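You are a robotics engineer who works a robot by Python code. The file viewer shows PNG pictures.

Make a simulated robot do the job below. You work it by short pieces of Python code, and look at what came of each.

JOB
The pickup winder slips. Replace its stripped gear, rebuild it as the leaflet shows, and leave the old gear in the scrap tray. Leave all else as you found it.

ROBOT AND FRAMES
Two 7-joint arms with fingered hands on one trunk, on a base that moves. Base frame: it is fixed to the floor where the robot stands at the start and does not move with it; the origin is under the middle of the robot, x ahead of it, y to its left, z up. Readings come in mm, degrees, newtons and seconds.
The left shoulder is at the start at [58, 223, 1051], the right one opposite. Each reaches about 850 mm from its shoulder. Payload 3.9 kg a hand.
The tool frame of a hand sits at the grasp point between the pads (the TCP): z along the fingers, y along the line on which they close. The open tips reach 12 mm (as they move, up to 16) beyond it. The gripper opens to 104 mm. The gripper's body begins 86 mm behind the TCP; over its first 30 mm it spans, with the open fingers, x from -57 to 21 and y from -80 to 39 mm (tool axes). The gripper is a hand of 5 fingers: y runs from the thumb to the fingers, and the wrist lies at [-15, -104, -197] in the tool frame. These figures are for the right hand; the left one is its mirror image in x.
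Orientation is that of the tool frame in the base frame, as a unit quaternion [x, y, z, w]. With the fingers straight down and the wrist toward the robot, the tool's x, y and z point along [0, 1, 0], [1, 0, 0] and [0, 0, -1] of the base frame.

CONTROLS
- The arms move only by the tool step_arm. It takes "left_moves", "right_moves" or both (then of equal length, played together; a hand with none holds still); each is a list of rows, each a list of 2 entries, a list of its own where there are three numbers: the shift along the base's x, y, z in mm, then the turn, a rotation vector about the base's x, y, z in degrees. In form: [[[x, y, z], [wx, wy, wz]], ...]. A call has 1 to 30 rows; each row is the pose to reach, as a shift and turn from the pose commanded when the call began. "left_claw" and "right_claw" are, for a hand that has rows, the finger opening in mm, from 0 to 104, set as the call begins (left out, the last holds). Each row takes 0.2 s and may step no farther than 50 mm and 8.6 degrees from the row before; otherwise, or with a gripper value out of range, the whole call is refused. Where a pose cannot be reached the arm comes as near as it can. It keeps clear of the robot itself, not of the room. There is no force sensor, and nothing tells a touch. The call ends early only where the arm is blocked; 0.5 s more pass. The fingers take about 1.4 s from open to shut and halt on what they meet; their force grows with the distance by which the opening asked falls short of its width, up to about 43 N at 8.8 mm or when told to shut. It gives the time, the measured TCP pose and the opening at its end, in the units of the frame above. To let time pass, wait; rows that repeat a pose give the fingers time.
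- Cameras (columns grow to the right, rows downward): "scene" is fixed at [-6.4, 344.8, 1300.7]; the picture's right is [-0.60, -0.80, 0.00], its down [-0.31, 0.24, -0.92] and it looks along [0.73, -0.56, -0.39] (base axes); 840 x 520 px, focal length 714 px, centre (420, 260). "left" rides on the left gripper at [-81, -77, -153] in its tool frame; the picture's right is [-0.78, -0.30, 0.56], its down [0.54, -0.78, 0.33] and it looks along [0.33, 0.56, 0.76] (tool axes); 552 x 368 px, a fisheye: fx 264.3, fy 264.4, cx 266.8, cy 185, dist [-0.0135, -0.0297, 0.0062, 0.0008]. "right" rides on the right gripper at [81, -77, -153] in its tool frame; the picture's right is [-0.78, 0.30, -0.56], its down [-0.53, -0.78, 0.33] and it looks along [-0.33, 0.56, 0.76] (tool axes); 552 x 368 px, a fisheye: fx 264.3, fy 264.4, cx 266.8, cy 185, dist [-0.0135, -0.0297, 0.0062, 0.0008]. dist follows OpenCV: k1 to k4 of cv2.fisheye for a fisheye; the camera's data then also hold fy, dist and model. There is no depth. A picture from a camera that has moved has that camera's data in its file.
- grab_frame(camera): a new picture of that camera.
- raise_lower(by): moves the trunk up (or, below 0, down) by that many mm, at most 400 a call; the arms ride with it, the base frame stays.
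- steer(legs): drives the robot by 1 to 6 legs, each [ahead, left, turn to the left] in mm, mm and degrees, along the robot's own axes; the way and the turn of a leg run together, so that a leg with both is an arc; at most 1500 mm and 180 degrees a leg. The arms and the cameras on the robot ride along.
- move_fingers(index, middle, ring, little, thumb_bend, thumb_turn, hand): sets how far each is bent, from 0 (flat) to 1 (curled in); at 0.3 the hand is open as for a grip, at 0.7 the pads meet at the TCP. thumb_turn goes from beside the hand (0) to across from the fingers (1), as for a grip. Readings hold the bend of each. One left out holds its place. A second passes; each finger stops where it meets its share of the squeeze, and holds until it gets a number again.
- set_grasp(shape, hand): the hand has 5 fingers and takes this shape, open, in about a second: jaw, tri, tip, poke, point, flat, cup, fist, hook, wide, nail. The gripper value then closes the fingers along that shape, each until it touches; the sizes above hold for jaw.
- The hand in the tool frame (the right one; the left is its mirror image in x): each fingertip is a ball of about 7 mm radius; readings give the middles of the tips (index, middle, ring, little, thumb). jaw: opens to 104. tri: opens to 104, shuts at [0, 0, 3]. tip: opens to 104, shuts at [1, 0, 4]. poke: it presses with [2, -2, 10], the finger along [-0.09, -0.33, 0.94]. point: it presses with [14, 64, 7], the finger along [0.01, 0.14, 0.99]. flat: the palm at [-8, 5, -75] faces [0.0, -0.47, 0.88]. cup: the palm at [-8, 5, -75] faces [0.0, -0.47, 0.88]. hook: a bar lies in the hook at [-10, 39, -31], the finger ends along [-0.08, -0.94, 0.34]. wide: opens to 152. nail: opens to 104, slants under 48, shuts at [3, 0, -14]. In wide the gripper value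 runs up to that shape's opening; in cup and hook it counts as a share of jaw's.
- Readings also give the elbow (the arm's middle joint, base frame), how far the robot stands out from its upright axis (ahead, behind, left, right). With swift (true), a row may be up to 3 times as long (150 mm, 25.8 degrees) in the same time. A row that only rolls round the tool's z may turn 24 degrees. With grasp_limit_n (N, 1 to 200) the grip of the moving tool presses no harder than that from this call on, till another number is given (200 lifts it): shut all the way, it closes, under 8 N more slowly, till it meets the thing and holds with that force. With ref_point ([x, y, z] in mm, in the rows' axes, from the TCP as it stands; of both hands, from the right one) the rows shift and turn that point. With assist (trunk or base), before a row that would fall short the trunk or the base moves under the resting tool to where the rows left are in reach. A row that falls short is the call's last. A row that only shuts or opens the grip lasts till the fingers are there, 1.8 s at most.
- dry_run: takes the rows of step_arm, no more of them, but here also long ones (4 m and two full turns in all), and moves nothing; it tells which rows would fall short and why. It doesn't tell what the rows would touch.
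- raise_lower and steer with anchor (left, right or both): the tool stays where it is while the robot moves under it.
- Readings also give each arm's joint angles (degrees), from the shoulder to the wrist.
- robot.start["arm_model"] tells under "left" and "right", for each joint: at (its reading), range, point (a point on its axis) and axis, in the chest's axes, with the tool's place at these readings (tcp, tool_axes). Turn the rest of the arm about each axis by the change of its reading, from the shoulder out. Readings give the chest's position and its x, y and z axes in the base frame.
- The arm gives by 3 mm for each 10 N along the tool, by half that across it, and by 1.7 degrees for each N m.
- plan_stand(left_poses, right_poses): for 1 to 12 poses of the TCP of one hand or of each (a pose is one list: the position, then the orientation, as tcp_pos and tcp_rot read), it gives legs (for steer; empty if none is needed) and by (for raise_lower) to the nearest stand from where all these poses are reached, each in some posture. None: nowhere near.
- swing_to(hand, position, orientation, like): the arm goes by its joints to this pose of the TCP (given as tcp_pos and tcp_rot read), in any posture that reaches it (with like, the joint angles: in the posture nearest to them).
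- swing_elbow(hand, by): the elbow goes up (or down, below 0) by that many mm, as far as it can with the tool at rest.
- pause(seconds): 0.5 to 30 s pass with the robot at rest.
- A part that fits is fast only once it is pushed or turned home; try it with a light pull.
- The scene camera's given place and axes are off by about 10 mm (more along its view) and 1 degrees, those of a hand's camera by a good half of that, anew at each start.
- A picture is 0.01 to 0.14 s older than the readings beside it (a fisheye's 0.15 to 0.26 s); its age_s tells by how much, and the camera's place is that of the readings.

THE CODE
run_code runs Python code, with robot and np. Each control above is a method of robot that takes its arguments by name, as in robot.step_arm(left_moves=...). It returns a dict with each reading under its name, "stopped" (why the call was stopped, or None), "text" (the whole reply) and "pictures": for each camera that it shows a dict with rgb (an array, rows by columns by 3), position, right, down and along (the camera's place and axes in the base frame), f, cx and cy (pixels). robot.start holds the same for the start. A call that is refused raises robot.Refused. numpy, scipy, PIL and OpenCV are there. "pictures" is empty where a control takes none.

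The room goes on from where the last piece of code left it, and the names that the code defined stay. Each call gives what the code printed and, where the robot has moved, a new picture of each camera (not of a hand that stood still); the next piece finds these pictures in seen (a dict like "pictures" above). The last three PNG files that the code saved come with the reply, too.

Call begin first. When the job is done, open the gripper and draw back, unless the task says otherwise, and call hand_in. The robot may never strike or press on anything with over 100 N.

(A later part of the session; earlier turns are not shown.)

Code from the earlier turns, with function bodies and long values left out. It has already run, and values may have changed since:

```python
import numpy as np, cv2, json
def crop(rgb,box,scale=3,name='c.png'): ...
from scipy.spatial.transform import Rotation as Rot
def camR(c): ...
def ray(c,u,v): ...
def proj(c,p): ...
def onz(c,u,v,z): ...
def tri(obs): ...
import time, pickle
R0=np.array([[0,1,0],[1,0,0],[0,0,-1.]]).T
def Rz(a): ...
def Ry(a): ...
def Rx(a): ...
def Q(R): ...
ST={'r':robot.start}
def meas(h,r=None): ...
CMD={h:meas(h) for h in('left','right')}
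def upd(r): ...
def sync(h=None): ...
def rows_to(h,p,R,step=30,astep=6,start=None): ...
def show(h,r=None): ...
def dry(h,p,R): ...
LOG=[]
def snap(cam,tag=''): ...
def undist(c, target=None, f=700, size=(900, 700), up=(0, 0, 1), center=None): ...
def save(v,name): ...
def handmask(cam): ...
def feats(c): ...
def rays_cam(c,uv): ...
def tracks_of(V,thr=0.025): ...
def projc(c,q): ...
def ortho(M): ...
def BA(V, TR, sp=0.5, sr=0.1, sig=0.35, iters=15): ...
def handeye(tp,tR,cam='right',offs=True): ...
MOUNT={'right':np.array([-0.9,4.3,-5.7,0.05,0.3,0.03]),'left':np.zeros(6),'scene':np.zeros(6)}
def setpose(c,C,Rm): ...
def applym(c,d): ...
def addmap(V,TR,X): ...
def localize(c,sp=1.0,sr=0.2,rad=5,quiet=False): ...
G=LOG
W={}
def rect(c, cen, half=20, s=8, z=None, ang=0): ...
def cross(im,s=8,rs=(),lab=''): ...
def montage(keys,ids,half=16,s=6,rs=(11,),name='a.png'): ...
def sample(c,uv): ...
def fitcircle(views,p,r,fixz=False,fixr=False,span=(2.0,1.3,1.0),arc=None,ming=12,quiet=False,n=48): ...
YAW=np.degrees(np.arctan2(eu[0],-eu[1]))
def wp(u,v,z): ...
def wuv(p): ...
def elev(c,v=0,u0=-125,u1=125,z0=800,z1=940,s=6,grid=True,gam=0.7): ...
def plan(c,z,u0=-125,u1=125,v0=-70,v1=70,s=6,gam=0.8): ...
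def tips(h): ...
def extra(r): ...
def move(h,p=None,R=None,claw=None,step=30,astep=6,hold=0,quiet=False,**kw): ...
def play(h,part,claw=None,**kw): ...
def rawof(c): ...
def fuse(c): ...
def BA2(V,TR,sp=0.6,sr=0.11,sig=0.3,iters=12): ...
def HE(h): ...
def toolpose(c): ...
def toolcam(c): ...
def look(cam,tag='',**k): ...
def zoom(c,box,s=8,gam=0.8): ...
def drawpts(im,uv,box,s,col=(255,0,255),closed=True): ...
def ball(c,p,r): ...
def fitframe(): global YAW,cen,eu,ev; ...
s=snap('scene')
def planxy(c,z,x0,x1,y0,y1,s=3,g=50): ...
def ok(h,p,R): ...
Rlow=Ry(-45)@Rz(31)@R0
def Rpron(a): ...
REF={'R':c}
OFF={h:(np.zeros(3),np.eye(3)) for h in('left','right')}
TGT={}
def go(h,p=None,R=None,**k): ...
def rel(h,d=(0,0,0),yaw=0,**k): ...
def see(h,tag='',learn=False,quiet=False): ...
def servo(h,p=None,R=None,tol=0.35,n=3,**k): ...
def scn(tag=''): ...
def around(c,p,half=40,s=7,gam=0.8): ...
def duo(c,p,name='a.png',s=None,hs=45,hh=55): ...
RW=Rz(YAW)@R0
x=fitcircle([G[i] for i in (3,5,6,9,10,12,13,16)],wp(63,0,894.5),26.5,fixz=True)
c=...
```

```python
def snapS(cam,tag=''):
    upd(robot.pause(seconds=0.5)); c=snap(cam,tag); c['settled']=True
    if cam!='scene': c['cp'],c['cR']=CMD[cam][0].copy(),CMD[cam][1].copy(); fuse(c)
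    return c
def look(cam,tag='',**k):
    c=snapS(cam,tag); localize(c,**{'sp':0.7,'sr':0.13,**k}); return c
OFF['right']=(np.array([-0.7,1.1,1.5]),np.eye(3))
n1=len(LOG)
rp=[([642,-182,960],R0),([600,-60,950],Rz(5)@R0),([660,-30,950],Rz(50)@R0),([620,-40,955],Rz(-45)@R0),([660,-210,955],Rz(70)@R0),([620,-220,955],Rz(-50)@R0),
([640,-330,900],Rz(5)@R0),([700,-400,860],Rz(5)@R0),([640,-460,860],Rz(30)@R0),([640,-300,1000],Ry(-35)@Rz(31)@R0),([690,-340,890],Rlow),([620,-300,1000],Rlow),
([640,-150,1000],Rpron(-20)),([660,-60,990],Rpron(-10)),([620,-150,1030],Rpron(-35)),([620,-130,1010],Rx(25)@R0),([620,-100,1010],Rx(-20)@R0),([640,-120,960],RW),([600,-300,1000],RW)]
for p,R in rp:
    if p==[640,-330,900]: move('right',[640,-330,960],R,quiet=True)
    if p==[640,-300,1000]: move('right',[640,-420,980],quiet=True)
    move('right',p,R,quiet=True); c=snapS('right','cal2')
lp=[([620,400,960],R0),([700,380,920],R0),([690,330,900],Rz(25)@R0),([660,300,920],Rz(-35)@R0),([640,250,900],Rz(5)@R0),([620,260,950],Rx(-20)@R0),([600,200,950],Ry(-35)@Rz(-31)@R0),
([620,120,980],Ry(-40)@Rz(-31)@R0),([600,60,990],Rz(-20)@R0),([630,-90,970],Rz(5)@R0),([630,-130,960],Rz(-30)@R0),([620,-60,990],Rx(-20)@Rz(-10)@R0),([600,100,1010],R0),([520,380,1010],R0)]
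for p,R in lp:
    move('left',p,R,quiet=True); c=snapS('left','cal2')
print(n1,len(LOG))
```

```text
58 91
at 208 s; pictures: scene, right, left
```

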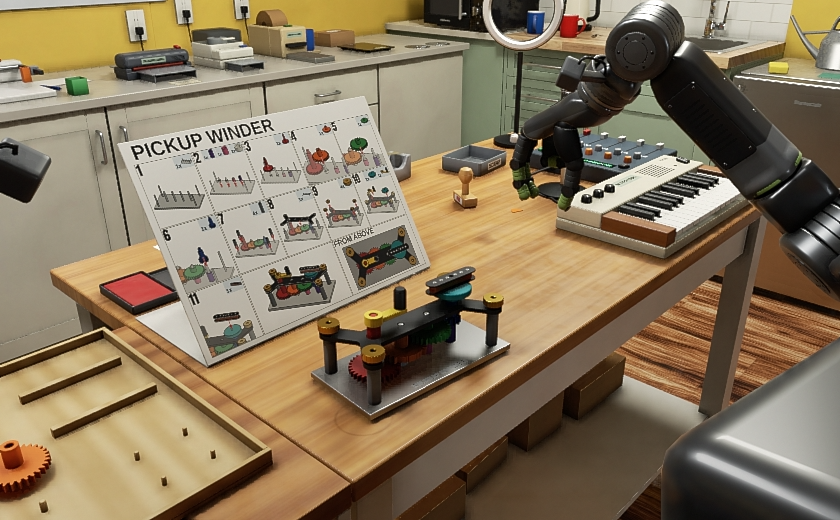

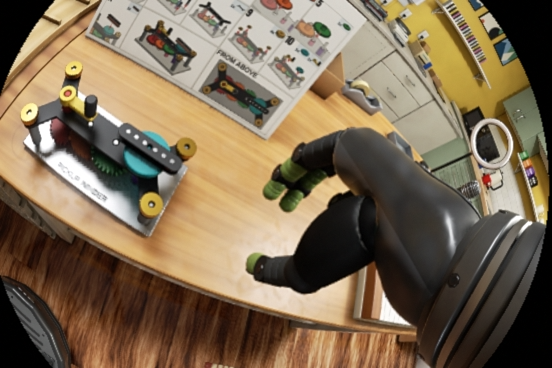

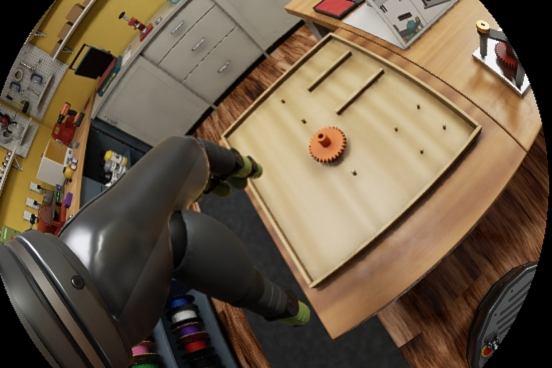

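```python
V=[c for c in LOG[n1:] if c['cam']!='scene']
for c in V: applym(c,MOUNT[c['cam']])
t0=time.time(); TR=tracks_of(V,0.02); print(len(V),len(TR),time.time()-t0)
print('old',np.round(MOUNT['right'],2).tolist(),np.round(MOUNT['left'],2).tolist())
m,pv,X=BA2(V,TR,iters=9); print(time.time()-t0)
MOUNT['right'],MOUNT['left']=m[0].copy(),m[1].copy()
for c,d in zip(V,pv): applym(c,MOUNT[c['cam']]+d)
MAP={'X':[],'D':[],'I':[]}; addmap(V,TR,X); print(len(MAP['X']),HE('right')[0],HE('left')[0])
for c in V:
    p,R=toolpose(c); print(c['id'],c['cam'],p-c['tp'],p-c['cp'],np.round(np.degrees(Rot.from_matrix(c['cR'].T@R).as_rotvec()),2).tolist())
```

```text
33 2072 40.637446880340576
old [-2.32, 5.0, -3.0, -0.01, 0.25, 0.04] [-1.82, -2.0, -0.55, 0.03, 0.29, -0.02]
mount [[-3.41, 4.86, -2.57, -0.01, 0.24, 0.09], [-1.72, -0.8, -0.05, 0.05, 0.19, -0.09]] sd [0.24, 0.23, 0.29, 0.04, 0.04, 0.03, 0.31, 0.28, 0.36, 0.04, 0.04, 0.04] median err 0.186
per view sd [0.45, 0.527, 0.473, 0.048, 0.049, 0.035]
56.48958110809326
1492 [  82.   -82.8 -151.1] [ -80.2  -75.5 -153.9]
58 right [-0.3 -0.3  0.8] [-1.5  1.2  2.6] [0.11, -0.1, 0.11]
59 right [-0.4  0.6 -0.1] [-1.1  0.5  1.7] [-0.04, -0.03, 0.32]
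60 right [ 0.8 -0.2  0.7] [-0.1  1.9  0.9] [-0.03, -0.26, 0.3]
61 right [0.1 0.4 0.6] [-1.1  1.1  1.6] [-0.15, -0.22, 0.15]
62 right [ 0.3 -0.3  1.2] [-0.8  1.9  1.3] [0.01, -0.12, 0.09]
63 right [-0.8 -0.1  1.7] [-0.3  1.1  2.3] [-0.13, -0.16, 0.13]
64 right [1.2 0.1 1.6] [-1.3  0.6  1.9] [0.08, -0.04, 0.29]
65 right [-0.5 -0.2  1.7] [-1.7  1.1  1.5] [0.07, -0.03, 0.29]
66 right [-0.7 -0.4  0.3] [-0.4  0.6  2.1] [-0.02, -0.26, 0.07]
67 right [-0.1  1.1  0.1] [-0.   0.5  1.6] [-0.0, 0.05, 0.41]
68 right [ 0.2  0.6 -0.4] [-0.3  0.5  0.9] [0.15, -0.07, 0.12]
69 right [-0.5 -1.2  0.9] [-0.1 -0.3  1.2] [0.25, -0.1, 0.1]
70 right [-0.   0.5  0.8] [0.2 1.5 2. ] [-0.06, -0.06, 0.09]
71 right [ 0.   1.1 -0. ] [0.6 1.9 1.6] [0.05, -0.14, 0.26]
72 right [0.5 0.3 0.8] [0.1 1.7 1.9] [-0.01, 0.02, 0.06]
73 right [-0.  -0.4 -1.4] [-0.7  0.6  1.7] [0.0, -0.15, 0.23]
74 right [-0.1 -0.3 -0.1] [-0.5  0.8  1.8] [-0.1, -0.11, 0.34]
75 right [0.  0.2 0.4] [-0.3  0.8  1.9] [0.03, -0.11, 0.13]
76 right [ 0.2 -0.2  1. ] [-1.8 -0.2  2.2] [0.01, -0.08, 0.15]
77 left [ 0.3 -0.1  0.1] [ 1.1 -1.9 -1.2] [0.21, 0.25, -0.4]
78 left [-0.6 -0.9 -0.4] [ 0.8 -1.8 -1.6] [0.22, 0.27, -0.41]
79 left [ 0.7  0.7 -0.6] [ 0.6 -2.2 -1.6] [0.11, 0.12, -0.4]
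80 left [-0.1 -0.9 -0.4] [ 0.2 -1.2 -1.6] [-0.15, 0.24, -0.44]
81 left [0.1 0.2 0.2] [ 1.3 -1.7 -0.9] [-0.05, 0.17, -0.43]
82 left [-0.3 -0.3 -0.7] [ 0.8 -0.7 -2.4] [0.03, 0.36, -0.35]
83 left [ 0.6 -0.1  0. ] [ 0.9 -1.6 -1.2] [0.3, 0.16, -0.15]
84 left [ 1.  -0.1 -0.9] [-0.1 -1.9 -0.7] [0.36, 0.18, -0.19]
85 left [-1.1  0.3 -0.6] [ 0.3 -1.8 -1.4] [0.11, 0.28, -0.18]
86 left [ 0.   0.  -0.1] [ 0.  -1.7 -1.2] [0.06, 0.12, -0.44]
87 left [-0.5  0.1 -1. ] [ 0.2 -1.  -1.2] [-0.1, 0.37, -0.5]
88 left [ 0.3 -0.8 -0.7] [ 0.1 -1.3 -0.5] [0.19, 0.4, -0.26]
89 left [-0.3 -0.   0.3] [-0.5 -0.2 -1.3] [0.19, 0.39, -0.29]
90 left [-0.5 -0.9 -0.1] [-0.7  0.1 -0.2] [0.19, 0.29, -0.29]
at 208 s; pictures: none, as the robot has not moved
```

```python
def rv(v): return Rot.from_rotvec(np.radians(v)).as_matrix()
OFF={'right':(np.array([-0.7,0.9,1.7]),rv([0,-0.1,0.2])),'left':(np.array([0.35,-1.35,-1.2]),rv([0.1,0.27,-0.35]))}
def go(h,p=None,R=None,**k):
    p=TGT[h][0] if p is None else np.array(p,float); R=TGT[h][1] if R is None else R
    TGT[h]=(p.copy(),R.copy()); k.setdefault('quiet',True)
    return move(h,p-OFF[h][0],R@OFF[h][1].T,**k)
def see(h,tag='',learn=0,quiet=False):
    c=look(h,tag,quiet=True); p,R=toolpose(c); c['P'],c['R']=p,R; c['tgt']=TGT[h]
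    if not quiet: print('see',h,c['id'],tag,'tool',np.round(p,1).tolist(),'off tgt',np.round(p-TGT[h][0],1).tolist(),np.round(np.degrees(Rot.from_matrix(R@TGT[h][1].T).as_rotvec()),1).tolist(),'gap',ST['r'][h+'_finger_gap'],'tips',c['tips'][[0,1,4]].tolist())
    if learn:
        OFF[h]=(OFF[h][0]*(1-learn)+learn*(p-CMD[h][0]),ortho(OFF[h][1]*(1-learn)+learn*CMD[h][1].T@R))
    return c
for h in('left','right'): TGT[h]=(CMD[h][0]+OFF[h][0],CMD[h][1]@OFF[h][1])
for i in (34,35,36): localize(G[i],sp=1.5,sr=0.3)
localize(s,sp=10,sr=1,rad=4); MOUNT['scene']=MOUNT['scene']+s['locd']
VV=[G[i] for i in (58,59,60,61,62,63,64,73,74,75,76,85,86,87,88)]
for k in ['nBL','nFL','nBR','nFR']:
    x=fitcircle(VV,W[k],13); W[k]=x[:3]
x=fitcircle(VV,W['hub'],11); x=fitcircle(VV,x[:3],5.3); W['hub']=x[:3]
fitframe(); print(wuv(W['hub'])); RW=Rz(YAW)@R0
x=fitcircle(VV,wp(63,0,894.5),26.5); print(wuv(x[:3]))
x=fitcircle(VV,wp(63,0,907),2.2,span=(1.2,0.8)); print(wuv(x[:3]))
go('right',wp(63,0,960),RW,claw=40)
go('right',wp(63,0,925)); c=see('right',learn=0.6)
go('right',wp(63,0,908),step=8); c=see('right'); duo(c,wp(63,0,903))
```

```text
loc right 34 inl 203 / 225 d [0.4, 0.3, 0.29, 0.15, -0.09, 0.03] sd [0.21, 0.23, 0.26]
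loc right 35 inl 243 / 266 d [-0.12, 0.57, 0.95, 0.01, 0.06, -0.04] sd [0.15, 0.14, 0.25]
loc right 36 inl 264 / 294 d [-0.26, -0.03, 0.62, 0.06, -0.01, -0.03] sd [0.16, 0.13, 0.21]
loc scene 33 inl 181 / 235 d [0.08, 2.29, -1.23, 0.08, -0.04, 0.08] sd [0.51, 0.43, 0.47]
circle [669.92, -17.49, 880.22, 12.77] n 573 mad 0.23
circle [584.52, -25.35, 880.06, 12.81] n 538 mad 0.23
circle [687.99, -212.32, 880.23, 12.88] n 442 mad 0.27
circle [602.35, -220.22, 880.23, 12.81] n 585 mad 0.21
circle [630.48, -56.06, 895.29, 11.03] n 615 mad 0.2
circle [630.55, -56.21, 895.07, 5.38] n 624 mad 0.1
len 195.67613723236647 wid 85.87980615665171
[636.19, -118.84, 880.18] 5.262944758398148
[-62.9   0.1 895.1]
circle [642.22, -182.32, 891.82, 26.71] n 379 mad 0.23
[ 63.8   0.2 891.8]
circle [642.04, -182.14, 905.95, 2.91] n 416 mad 0.18
[ 63.6   0.  906. ]
see right 91  tool [641.9, -182.0, 924.7] off tgt [-0.0, -0.4, -0.3] [-0.1, 0.0, -0.2] gap 39.9 tips [[8.3, 27.6, 3.7], [-9.3, 28.0, 3.5], [0.5, -27.6, 3.4]]
see right 92  tool [642.2, -181.8, 908.3] off tgt [0.2, -0.2, 0.3] [-0.1, 0.0, -0.1] gap 39.9 tips [[8.3, 27.6, 3.7], [-9.3, 28.0, 3.5], [0.5, -27.6, 3.4]]
at 213 s; pictures: scene, right, a.png
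```

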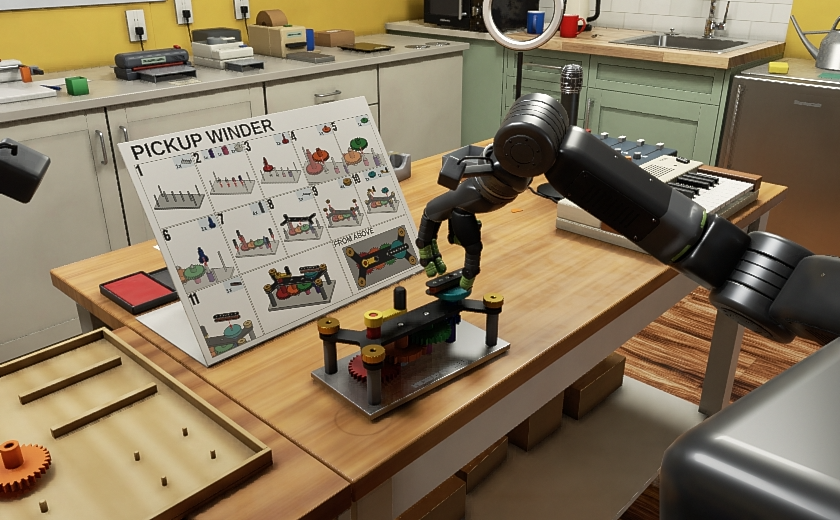

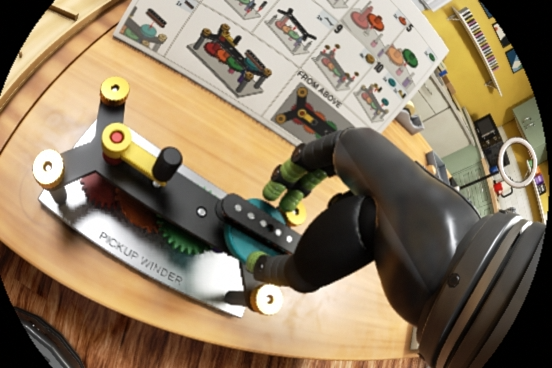

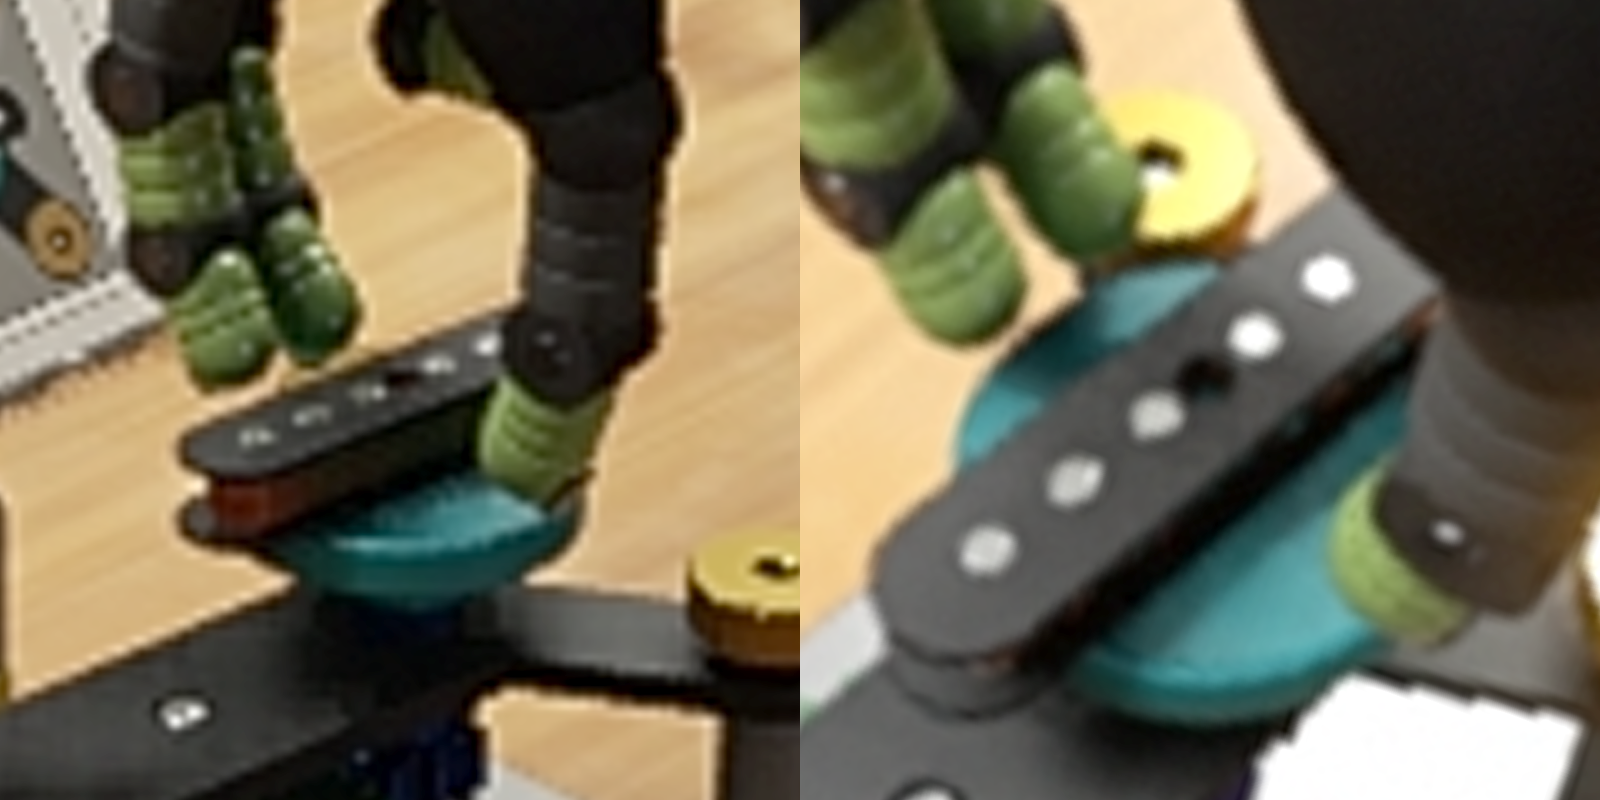

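```python
def grip(h,force,claw=0):
    go(h,claw=claw,grasp_limit_n=force); upd(robot.pause(seconds=0.5))
go('right',wp(63.5,0,905.7)); grip('right',15)
c=see('right','bobbin gripped'); s1=duo(c,wp(63,0,903),'a.png'); REF['bob']=c
rel('right',[0,0,4],step=1); c=see('right'); s2=duo(c,wp(63,0,903),'b.png')
```

```text
see right 94 bobbin gripped tool [642.1, -182.5, 906.1] off tgt [0.1, -0.5, 0.4] [-0.1, -0.0, -0.2] gap 12.5 tips [[9.4, 13.3, 4.5], [-9.0, 14.5, 4.6], [0.1, -14.3, 3.7]]
see right 96  tool [642.0, -182.2, 909.5] off tgt [-0.0, -0.2, -0.2] [-0.1, -0.0, -0.2] gap 12.5 tips [[9.4, 13.3, 4.5], [-9.0, 14.5, 4.6], [0.1, -14.3, 3.7]]
at 218 s; pictures: scene, right, a.png, b.png
```

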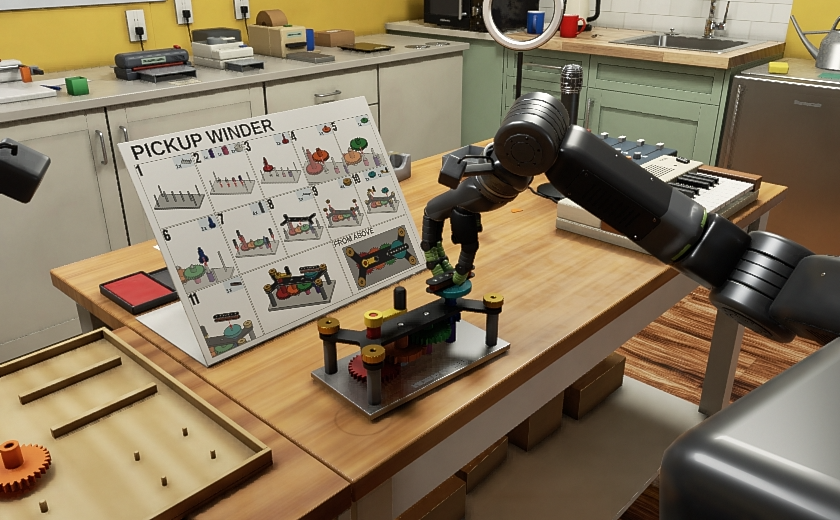

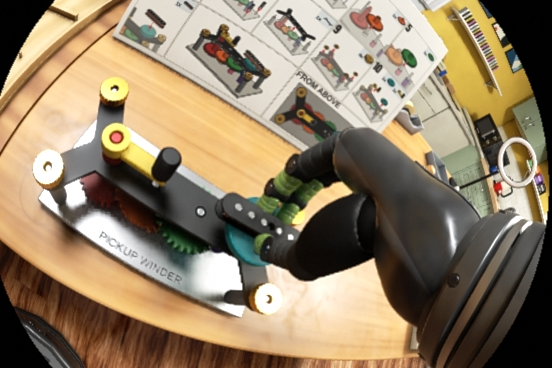

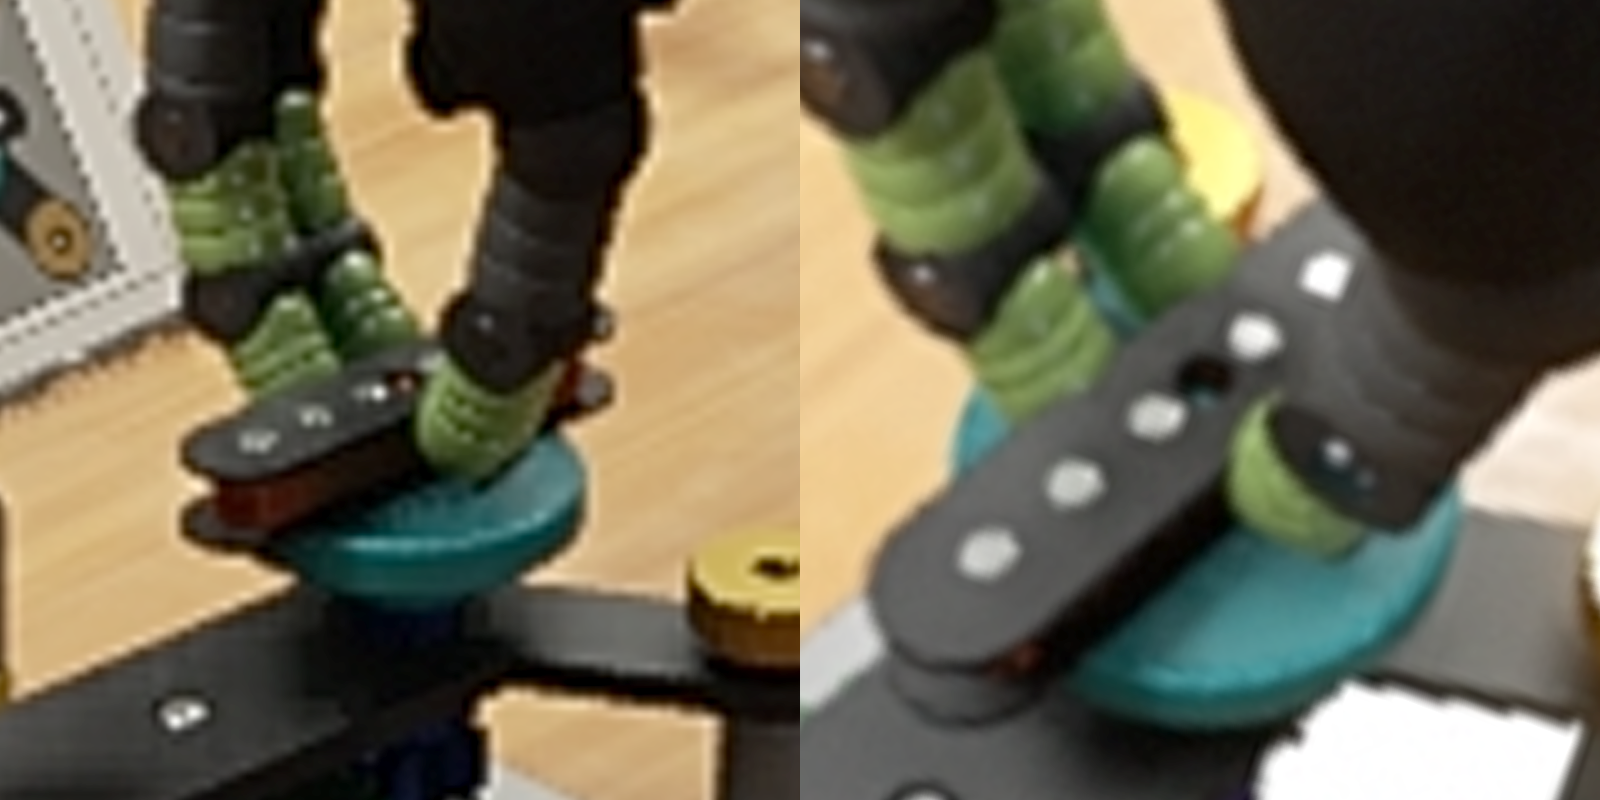

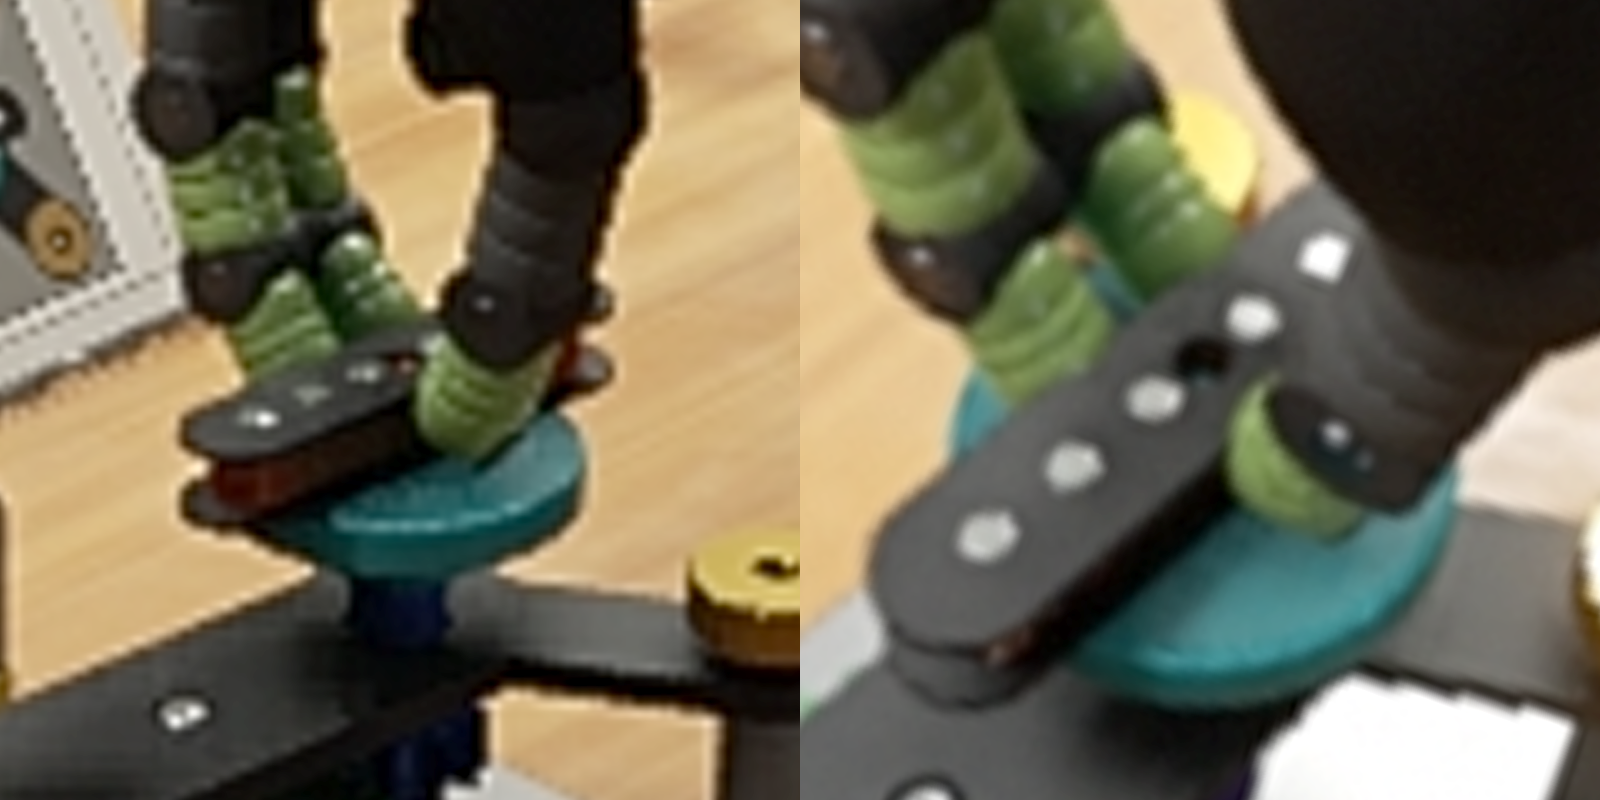

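```python
def strip(ss,p,half=40,name='a.png',s=None):
    s=s or min(8,1900/(2*half*len(ss)))
    save(np.hstack([around(x,p,half,s,0.55)[:int(2*half*s)-1,:int(2*half*s)-1] for x in ss]),name)
rel('right',[0,0,4],step=1); c=see('right'); s3=scn()
strip([s1,s2,s3],wp(63,0,865),40)
```

```text
see right 98  tool [642.3, -182.0, 913.5] off tgt [0.3, 0.1, -0.2] [-0.1, -0.0, -0.1] gap 11.5 tips [[7.3, 14.3, 3.7], [-9.0, 14.5, 4.6], [0.1, -14.3, 3.7]]
at 219 s; pictures: scene, right, a.png
```

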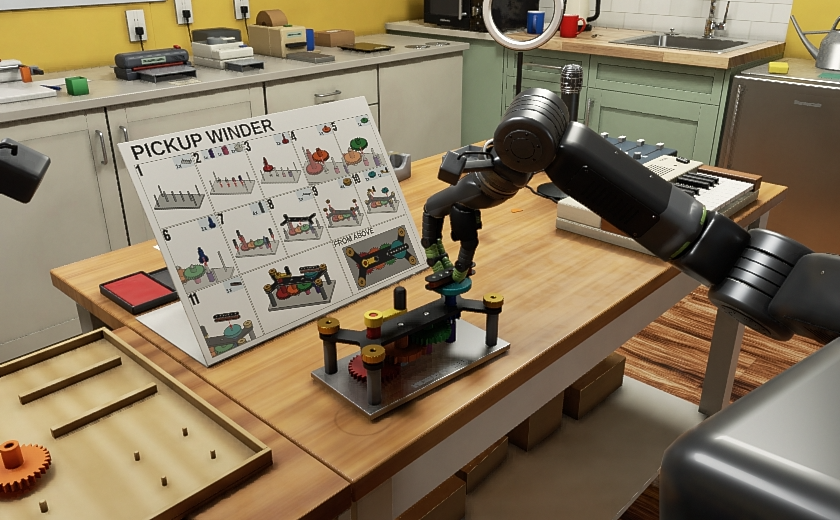

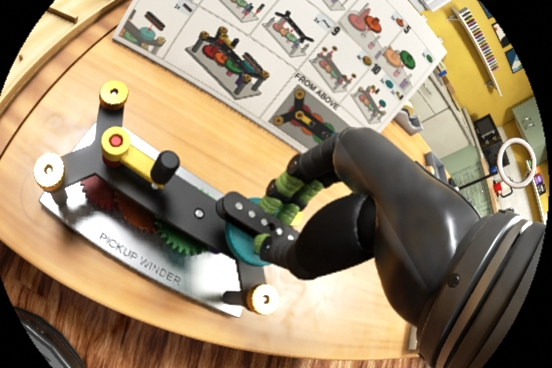

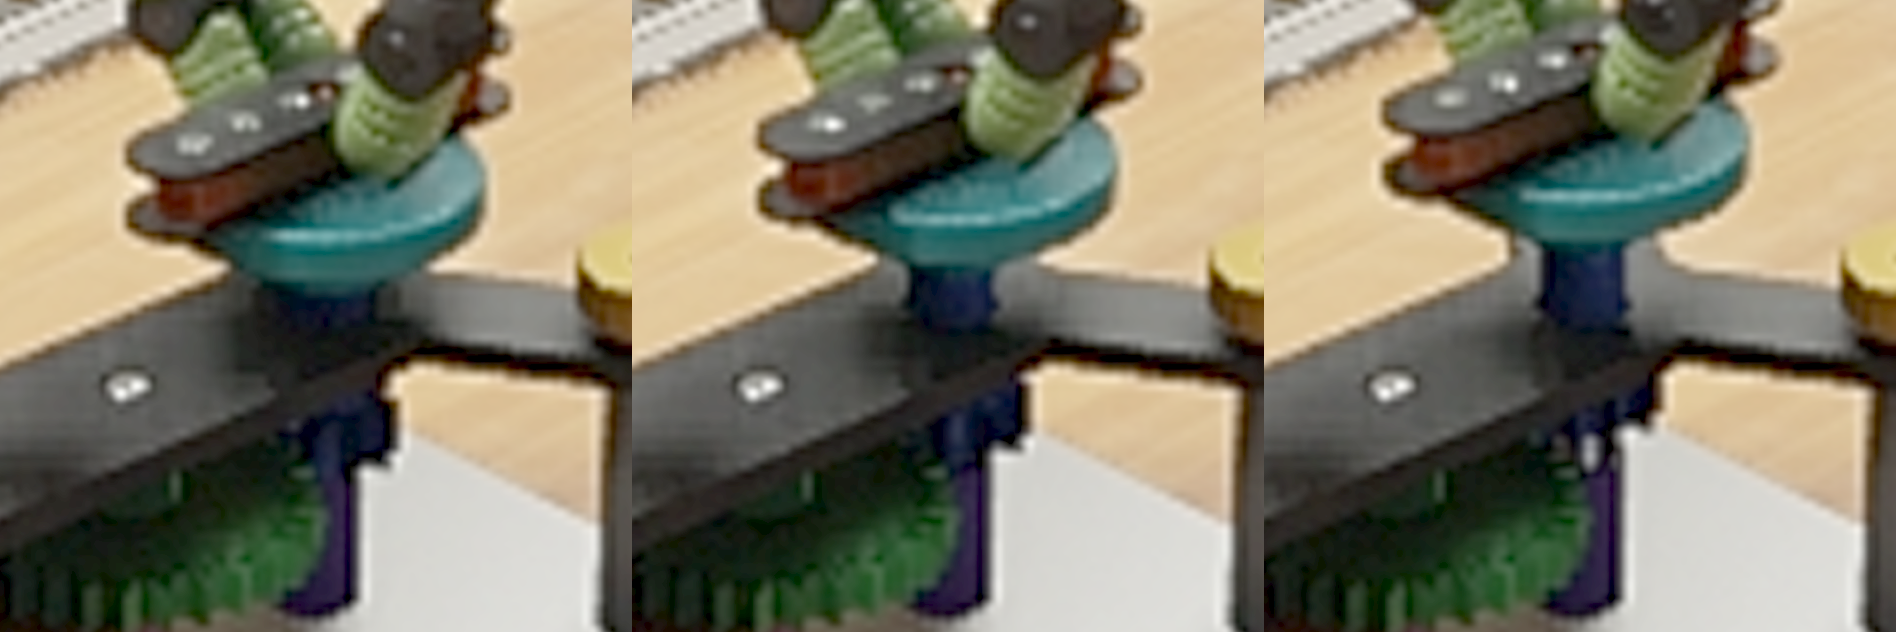

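```python
ss=[]
for d in (4,2,2):
    rel('right',[0,0,d],step=1); c=see('right'); ss.append(scn())
strip([s3]+ss,wp(75,-15,860),58)
```

```text
see right 100  tool [642.0, -182.1, 917.7] off tgt [-0.0, 0.0, -0.0] [-0.1, 0.0, -0.1] gap 11.5 tips [[7.3, 14.3, 3.7], [-9.0, 14.5, 4.6], [0.1, -14.3, 3.7]]
see right 102  tool [642.5, -182.2, 918.0] off tgt [0.5, -0.1, -1.7] [-0.1, 0.1, -0.1] gap 11.6 tips [[7.3, 14.3, 3.7], [-9.0, 14.5, 4.6], [0.1, -14.3, 3.7]]
see right 104  tool [642.1, -182.3, 922.2] off tgt [0.1, -0.2, 0.5] [-0.1, -0.0, -0.1] gap 13.1 tips [[7.3, 12.6, 3.6], [-9.0, 14.5, 4.6], [-0.6, -13.6, 3.5]]
at 223 s; pictures: scene, right, a.png
```

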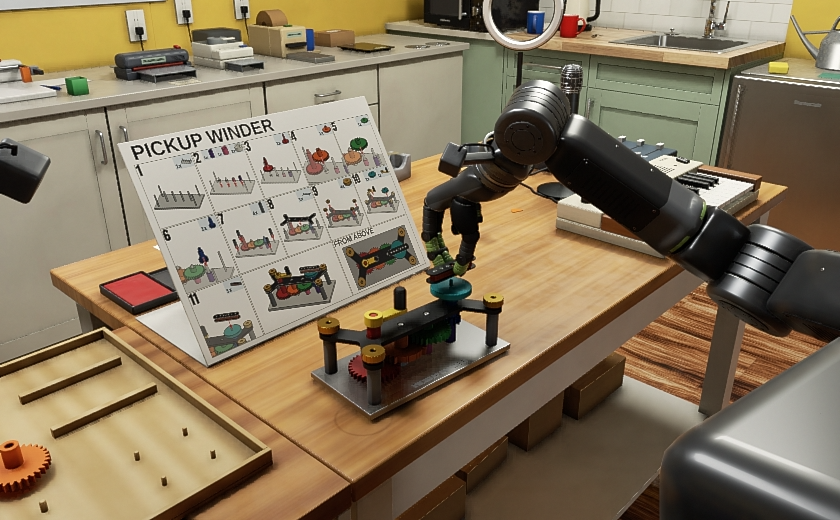

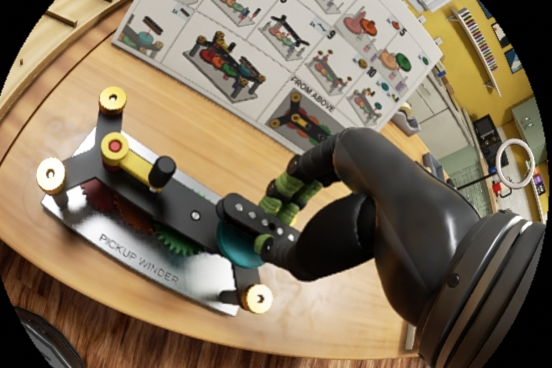

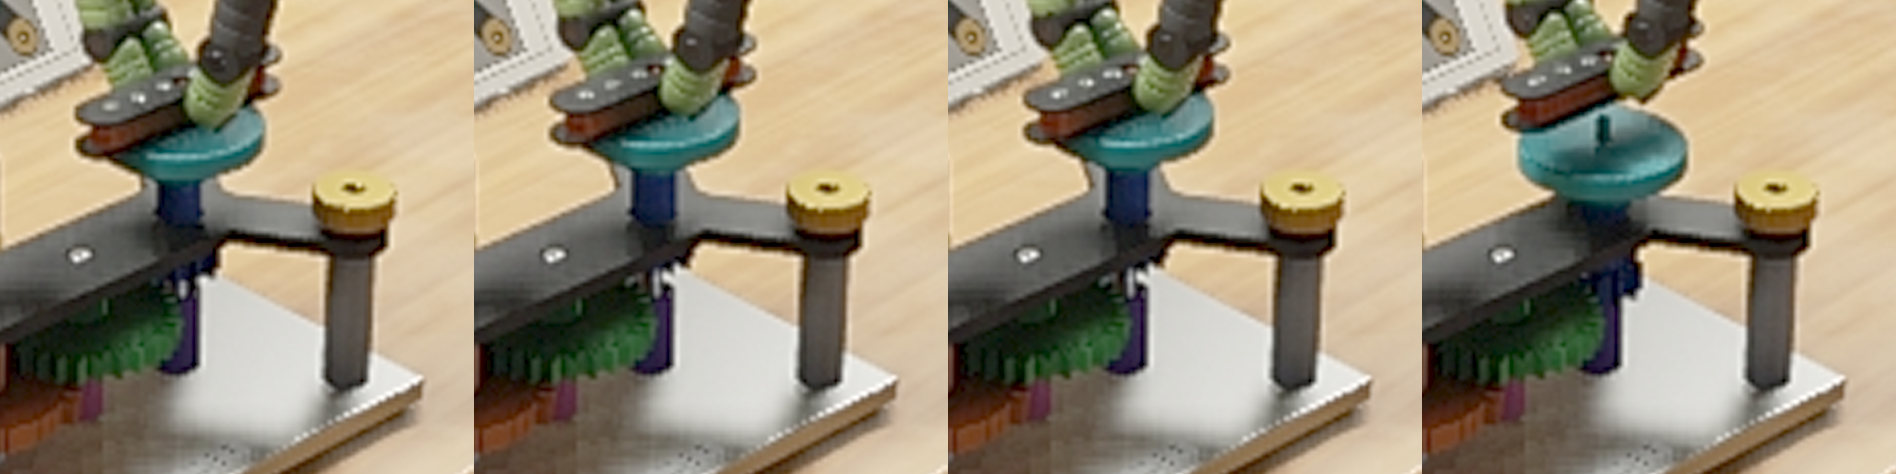

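```python
XX=np.array(MAP['X']); sel=(XX[:,0]<800)&(XX[:,0]>500)&(XX[:,1]<90)&(abs(XX[:,2]-802)<5); print(sel.sum(),np.median(XX[sel,2]),np.percentile(XX[sel,2],[25,75]))
sel=(XX[:,0]<900)&(XX[:,0]>580)&(XX[:,1]>160)&(XX[:,1]<450)&(abs(XX[:,2]-808)<8); print(sel.sum(),np.round(np.sort(XX[sel,2]),1).tolist())
go('right',wp(63.5,0,950),step=10)
c=see('right','bobbin lifted'); REF['bob_up']=c
PL={'bob':np.array([730,-490,0.])}
go('right',PL['bob']+[0,0,950]); go('right',PL['bob']+[0,0,822],step=20); c=see('right'); duo(c,PL['bob']+[0,0,812],hs=35)
```

```text
23 801.0251459176287 [800.1 803.8]
13 [806.6, 807.0, 807.3, 807.9, 808.4, 808.5, 809.0, 809.4, 809.5, 810.4, 812.5, 813.5, 815.0]
see right 106 bobbin lifted tool [642.5, -181.7, 950.5] off tgt [0.5, 0.4, 0.5] [-0.1, 0.0, -0.1] gap 13.0 tips [[7.3, 12.6, 3.6], [-9.0, 14.5, 4.6], [-0.6, -13.6, 3.5]]
NOTE: right hand out of reach, approached as far as the arm can: row 11 (row 11: joint 4 at its end (1 is at the shoulder); short by 26.0 mm and 0.0 degrees)
right tcp [ 725.9 -464.9  950. ] err [-4.8 25.8  1.5] rot err [-0.2 -0.  -0.4] gap 12.8 J [108  25 -36   1  52 -67 -33]
Traceback (most recent call last):
  File "code29", line 7, in <module>
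    go('right',PL['bob']+[0,0,950]); go('right',PL['bob']+[0,0,822],step=20); c=see('right'); duo(c,PL['bob']+[0,0,812],hs=35)
    ~~^^^^^^^^^^^^^^^^^^^^^^^^^^^^^
  File "code25", line 7, in go
    return move(h,p-OFF[h][0],R@OFF[h][1].T,**k)
  File "code15", line 10, in move
    r=play(h,rows[:30],claw,**kw)
  File "code15", line 23, in play
    show(h); sync(h); raise RuntimeError('stopped or short')
                      ^^^^^^^^^^^^^^^^^^^^^^^^^^^^^^^^^^^^^^
RuntimeError: stopped or short
at 228 s; pictures: scene, right
```

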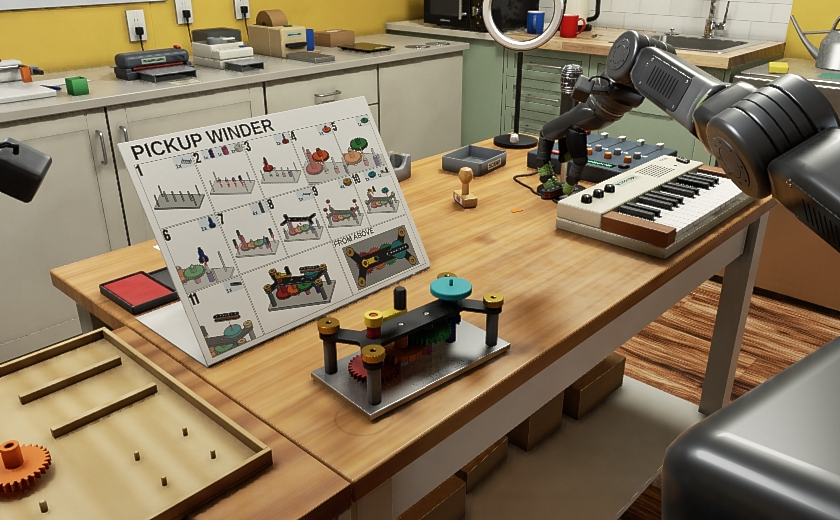

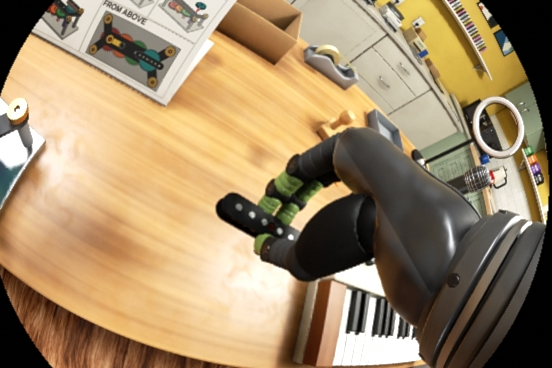

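```python
def relearn(h,n=3):
    ps=[];Rs=[]
    for i in range(n):
        rel(h,[0,0,3 if i%2 else -3]); c=see(h,quiet=True); ps.append(c['P']-CMD[h][0]); Rs.append(CMD[h][1].T@c['R'])
    OFF[h]=(np.mean(ps,0),ortho(np.sum(Rs,0))); print('OFF',np.round(OFF[h][0],2).tolist(),np.round(np.degrees(Rot.from_matrix(OFF[h][1]).as_rotvec()),2).tolist()); go(h)
go('right',[640,-300,950],RW); relearn('right')
PL={'bob':np.array([655,-510,0.])}
print(ok('right',PL['bob']+[0,0,815],RW))
go('right',PL['bob']+[0,0,920]); go('right',PL['bob']+[0,0,820],step=20); c=see('right'); duo(c,PL['bob']+[0,0,812],hs=35)
```

```text
OFF [-2.93, 0.28, 0.18] [0.19, -0.16, -0.16]
every row is in reach
see right 110  tool [654.8, -510.5, 819.9] off tgt [-0.2, -0.5, -0.1] [0.1, -0.3, -0.1] gap 12.5 tips [[8.7, 12.8, 3.4], [-8.5, 12.5, 4.0], [0.0, -14.2, 3.2]]
at 240 s; pictures: scene, right, a.png
```

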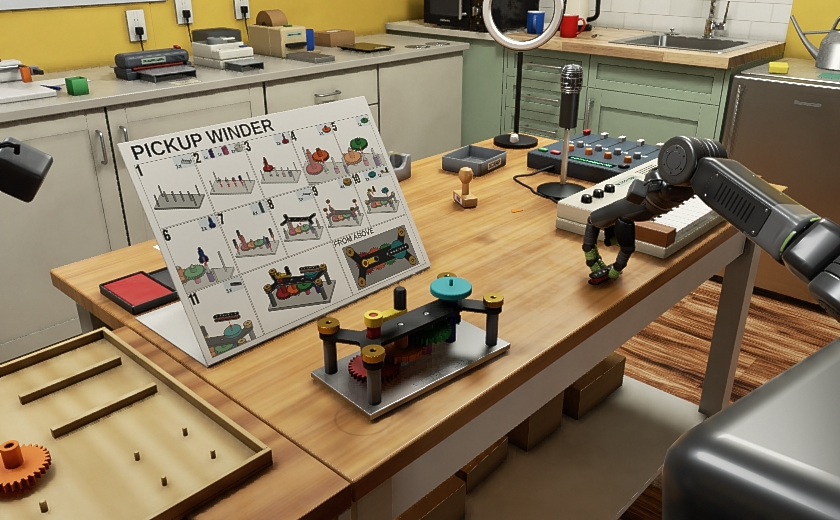

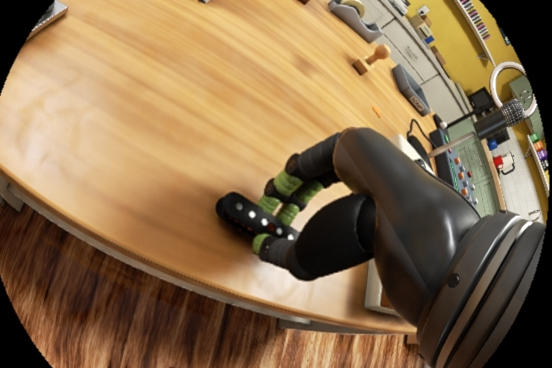

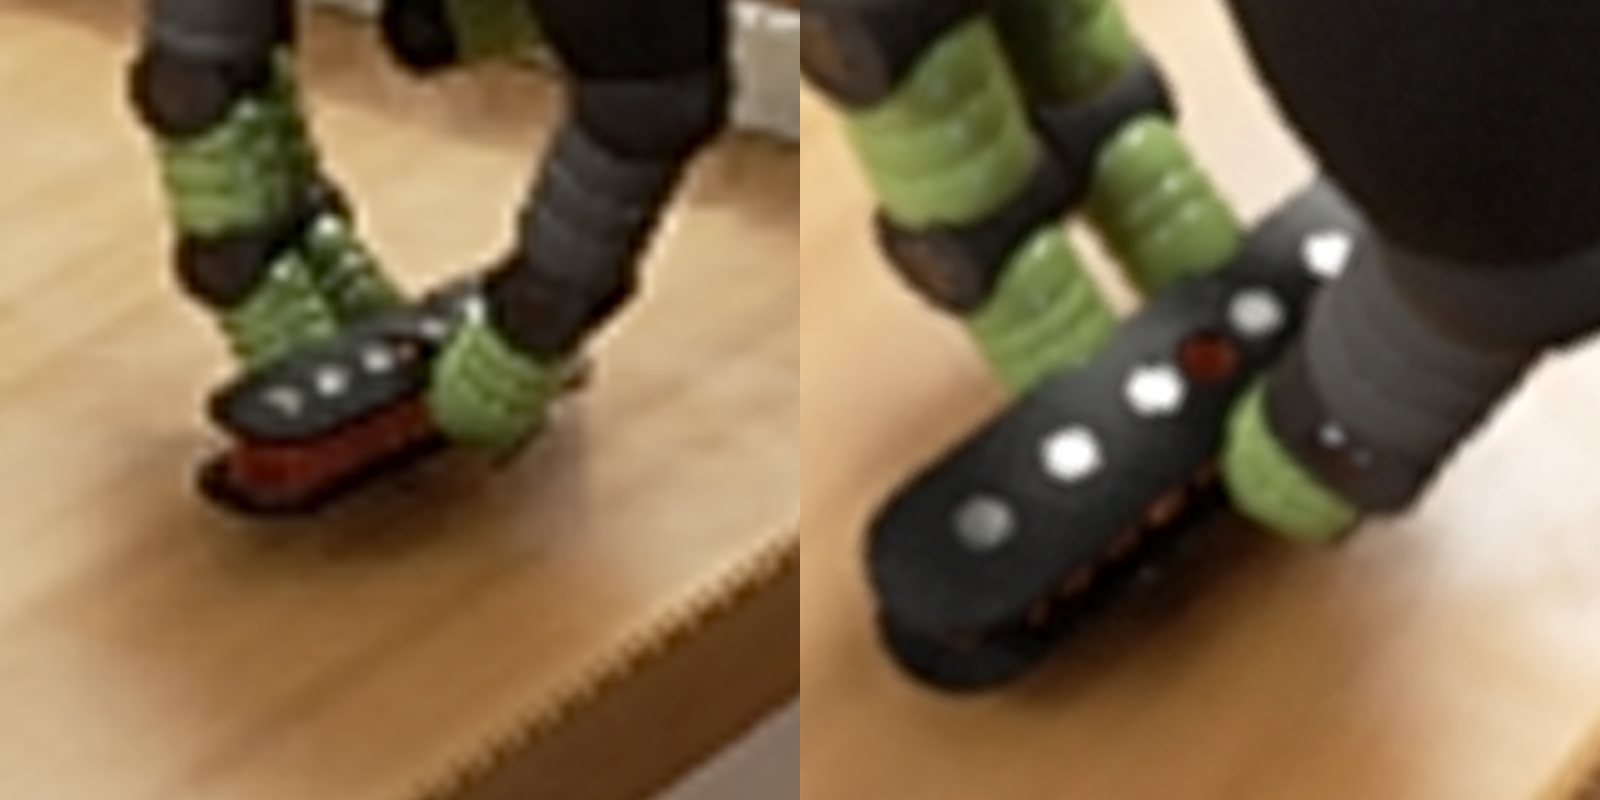

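```python
def touch(h,zmin,dz=1.0,thr=0.9,base=None,verbose=True):
    if base is None:
        c=see(h,quiet=True); base=c['P'][2]-TGT[h][0][2]
    out=[]
    while TGT[h][0][2]-dz>=zmin-1e-6:
        rel(h,[0,0,-dz]); c=see(h,quiet=True); e=c['P'][2]-TGT[h][0][2]-base; out.append((round(TGT[h][0][2],1),round(c['P'][2],1),round(e,1)))
        if e>thr: break
    if verbose: print('touch',[tuple(map(float,o)) for o in out])
    return c
c=touch('right',811); duo(c,PL['bob']+[0,0,808],hs=35)
```

```text
touch [(819.0, 819.2, 0.1), (818.0, 818.8, 0.7), (817.0, 817.1, 0.0), (816.0, 816.8, 0.8), (815.0, 814.7, -0.3), (814.0, 814.1, 0.0), (813.0, 813.2, 0.1), (812.0, 813.0, 1.0)]
at 249 s; pictures: scene, right, a.png
```

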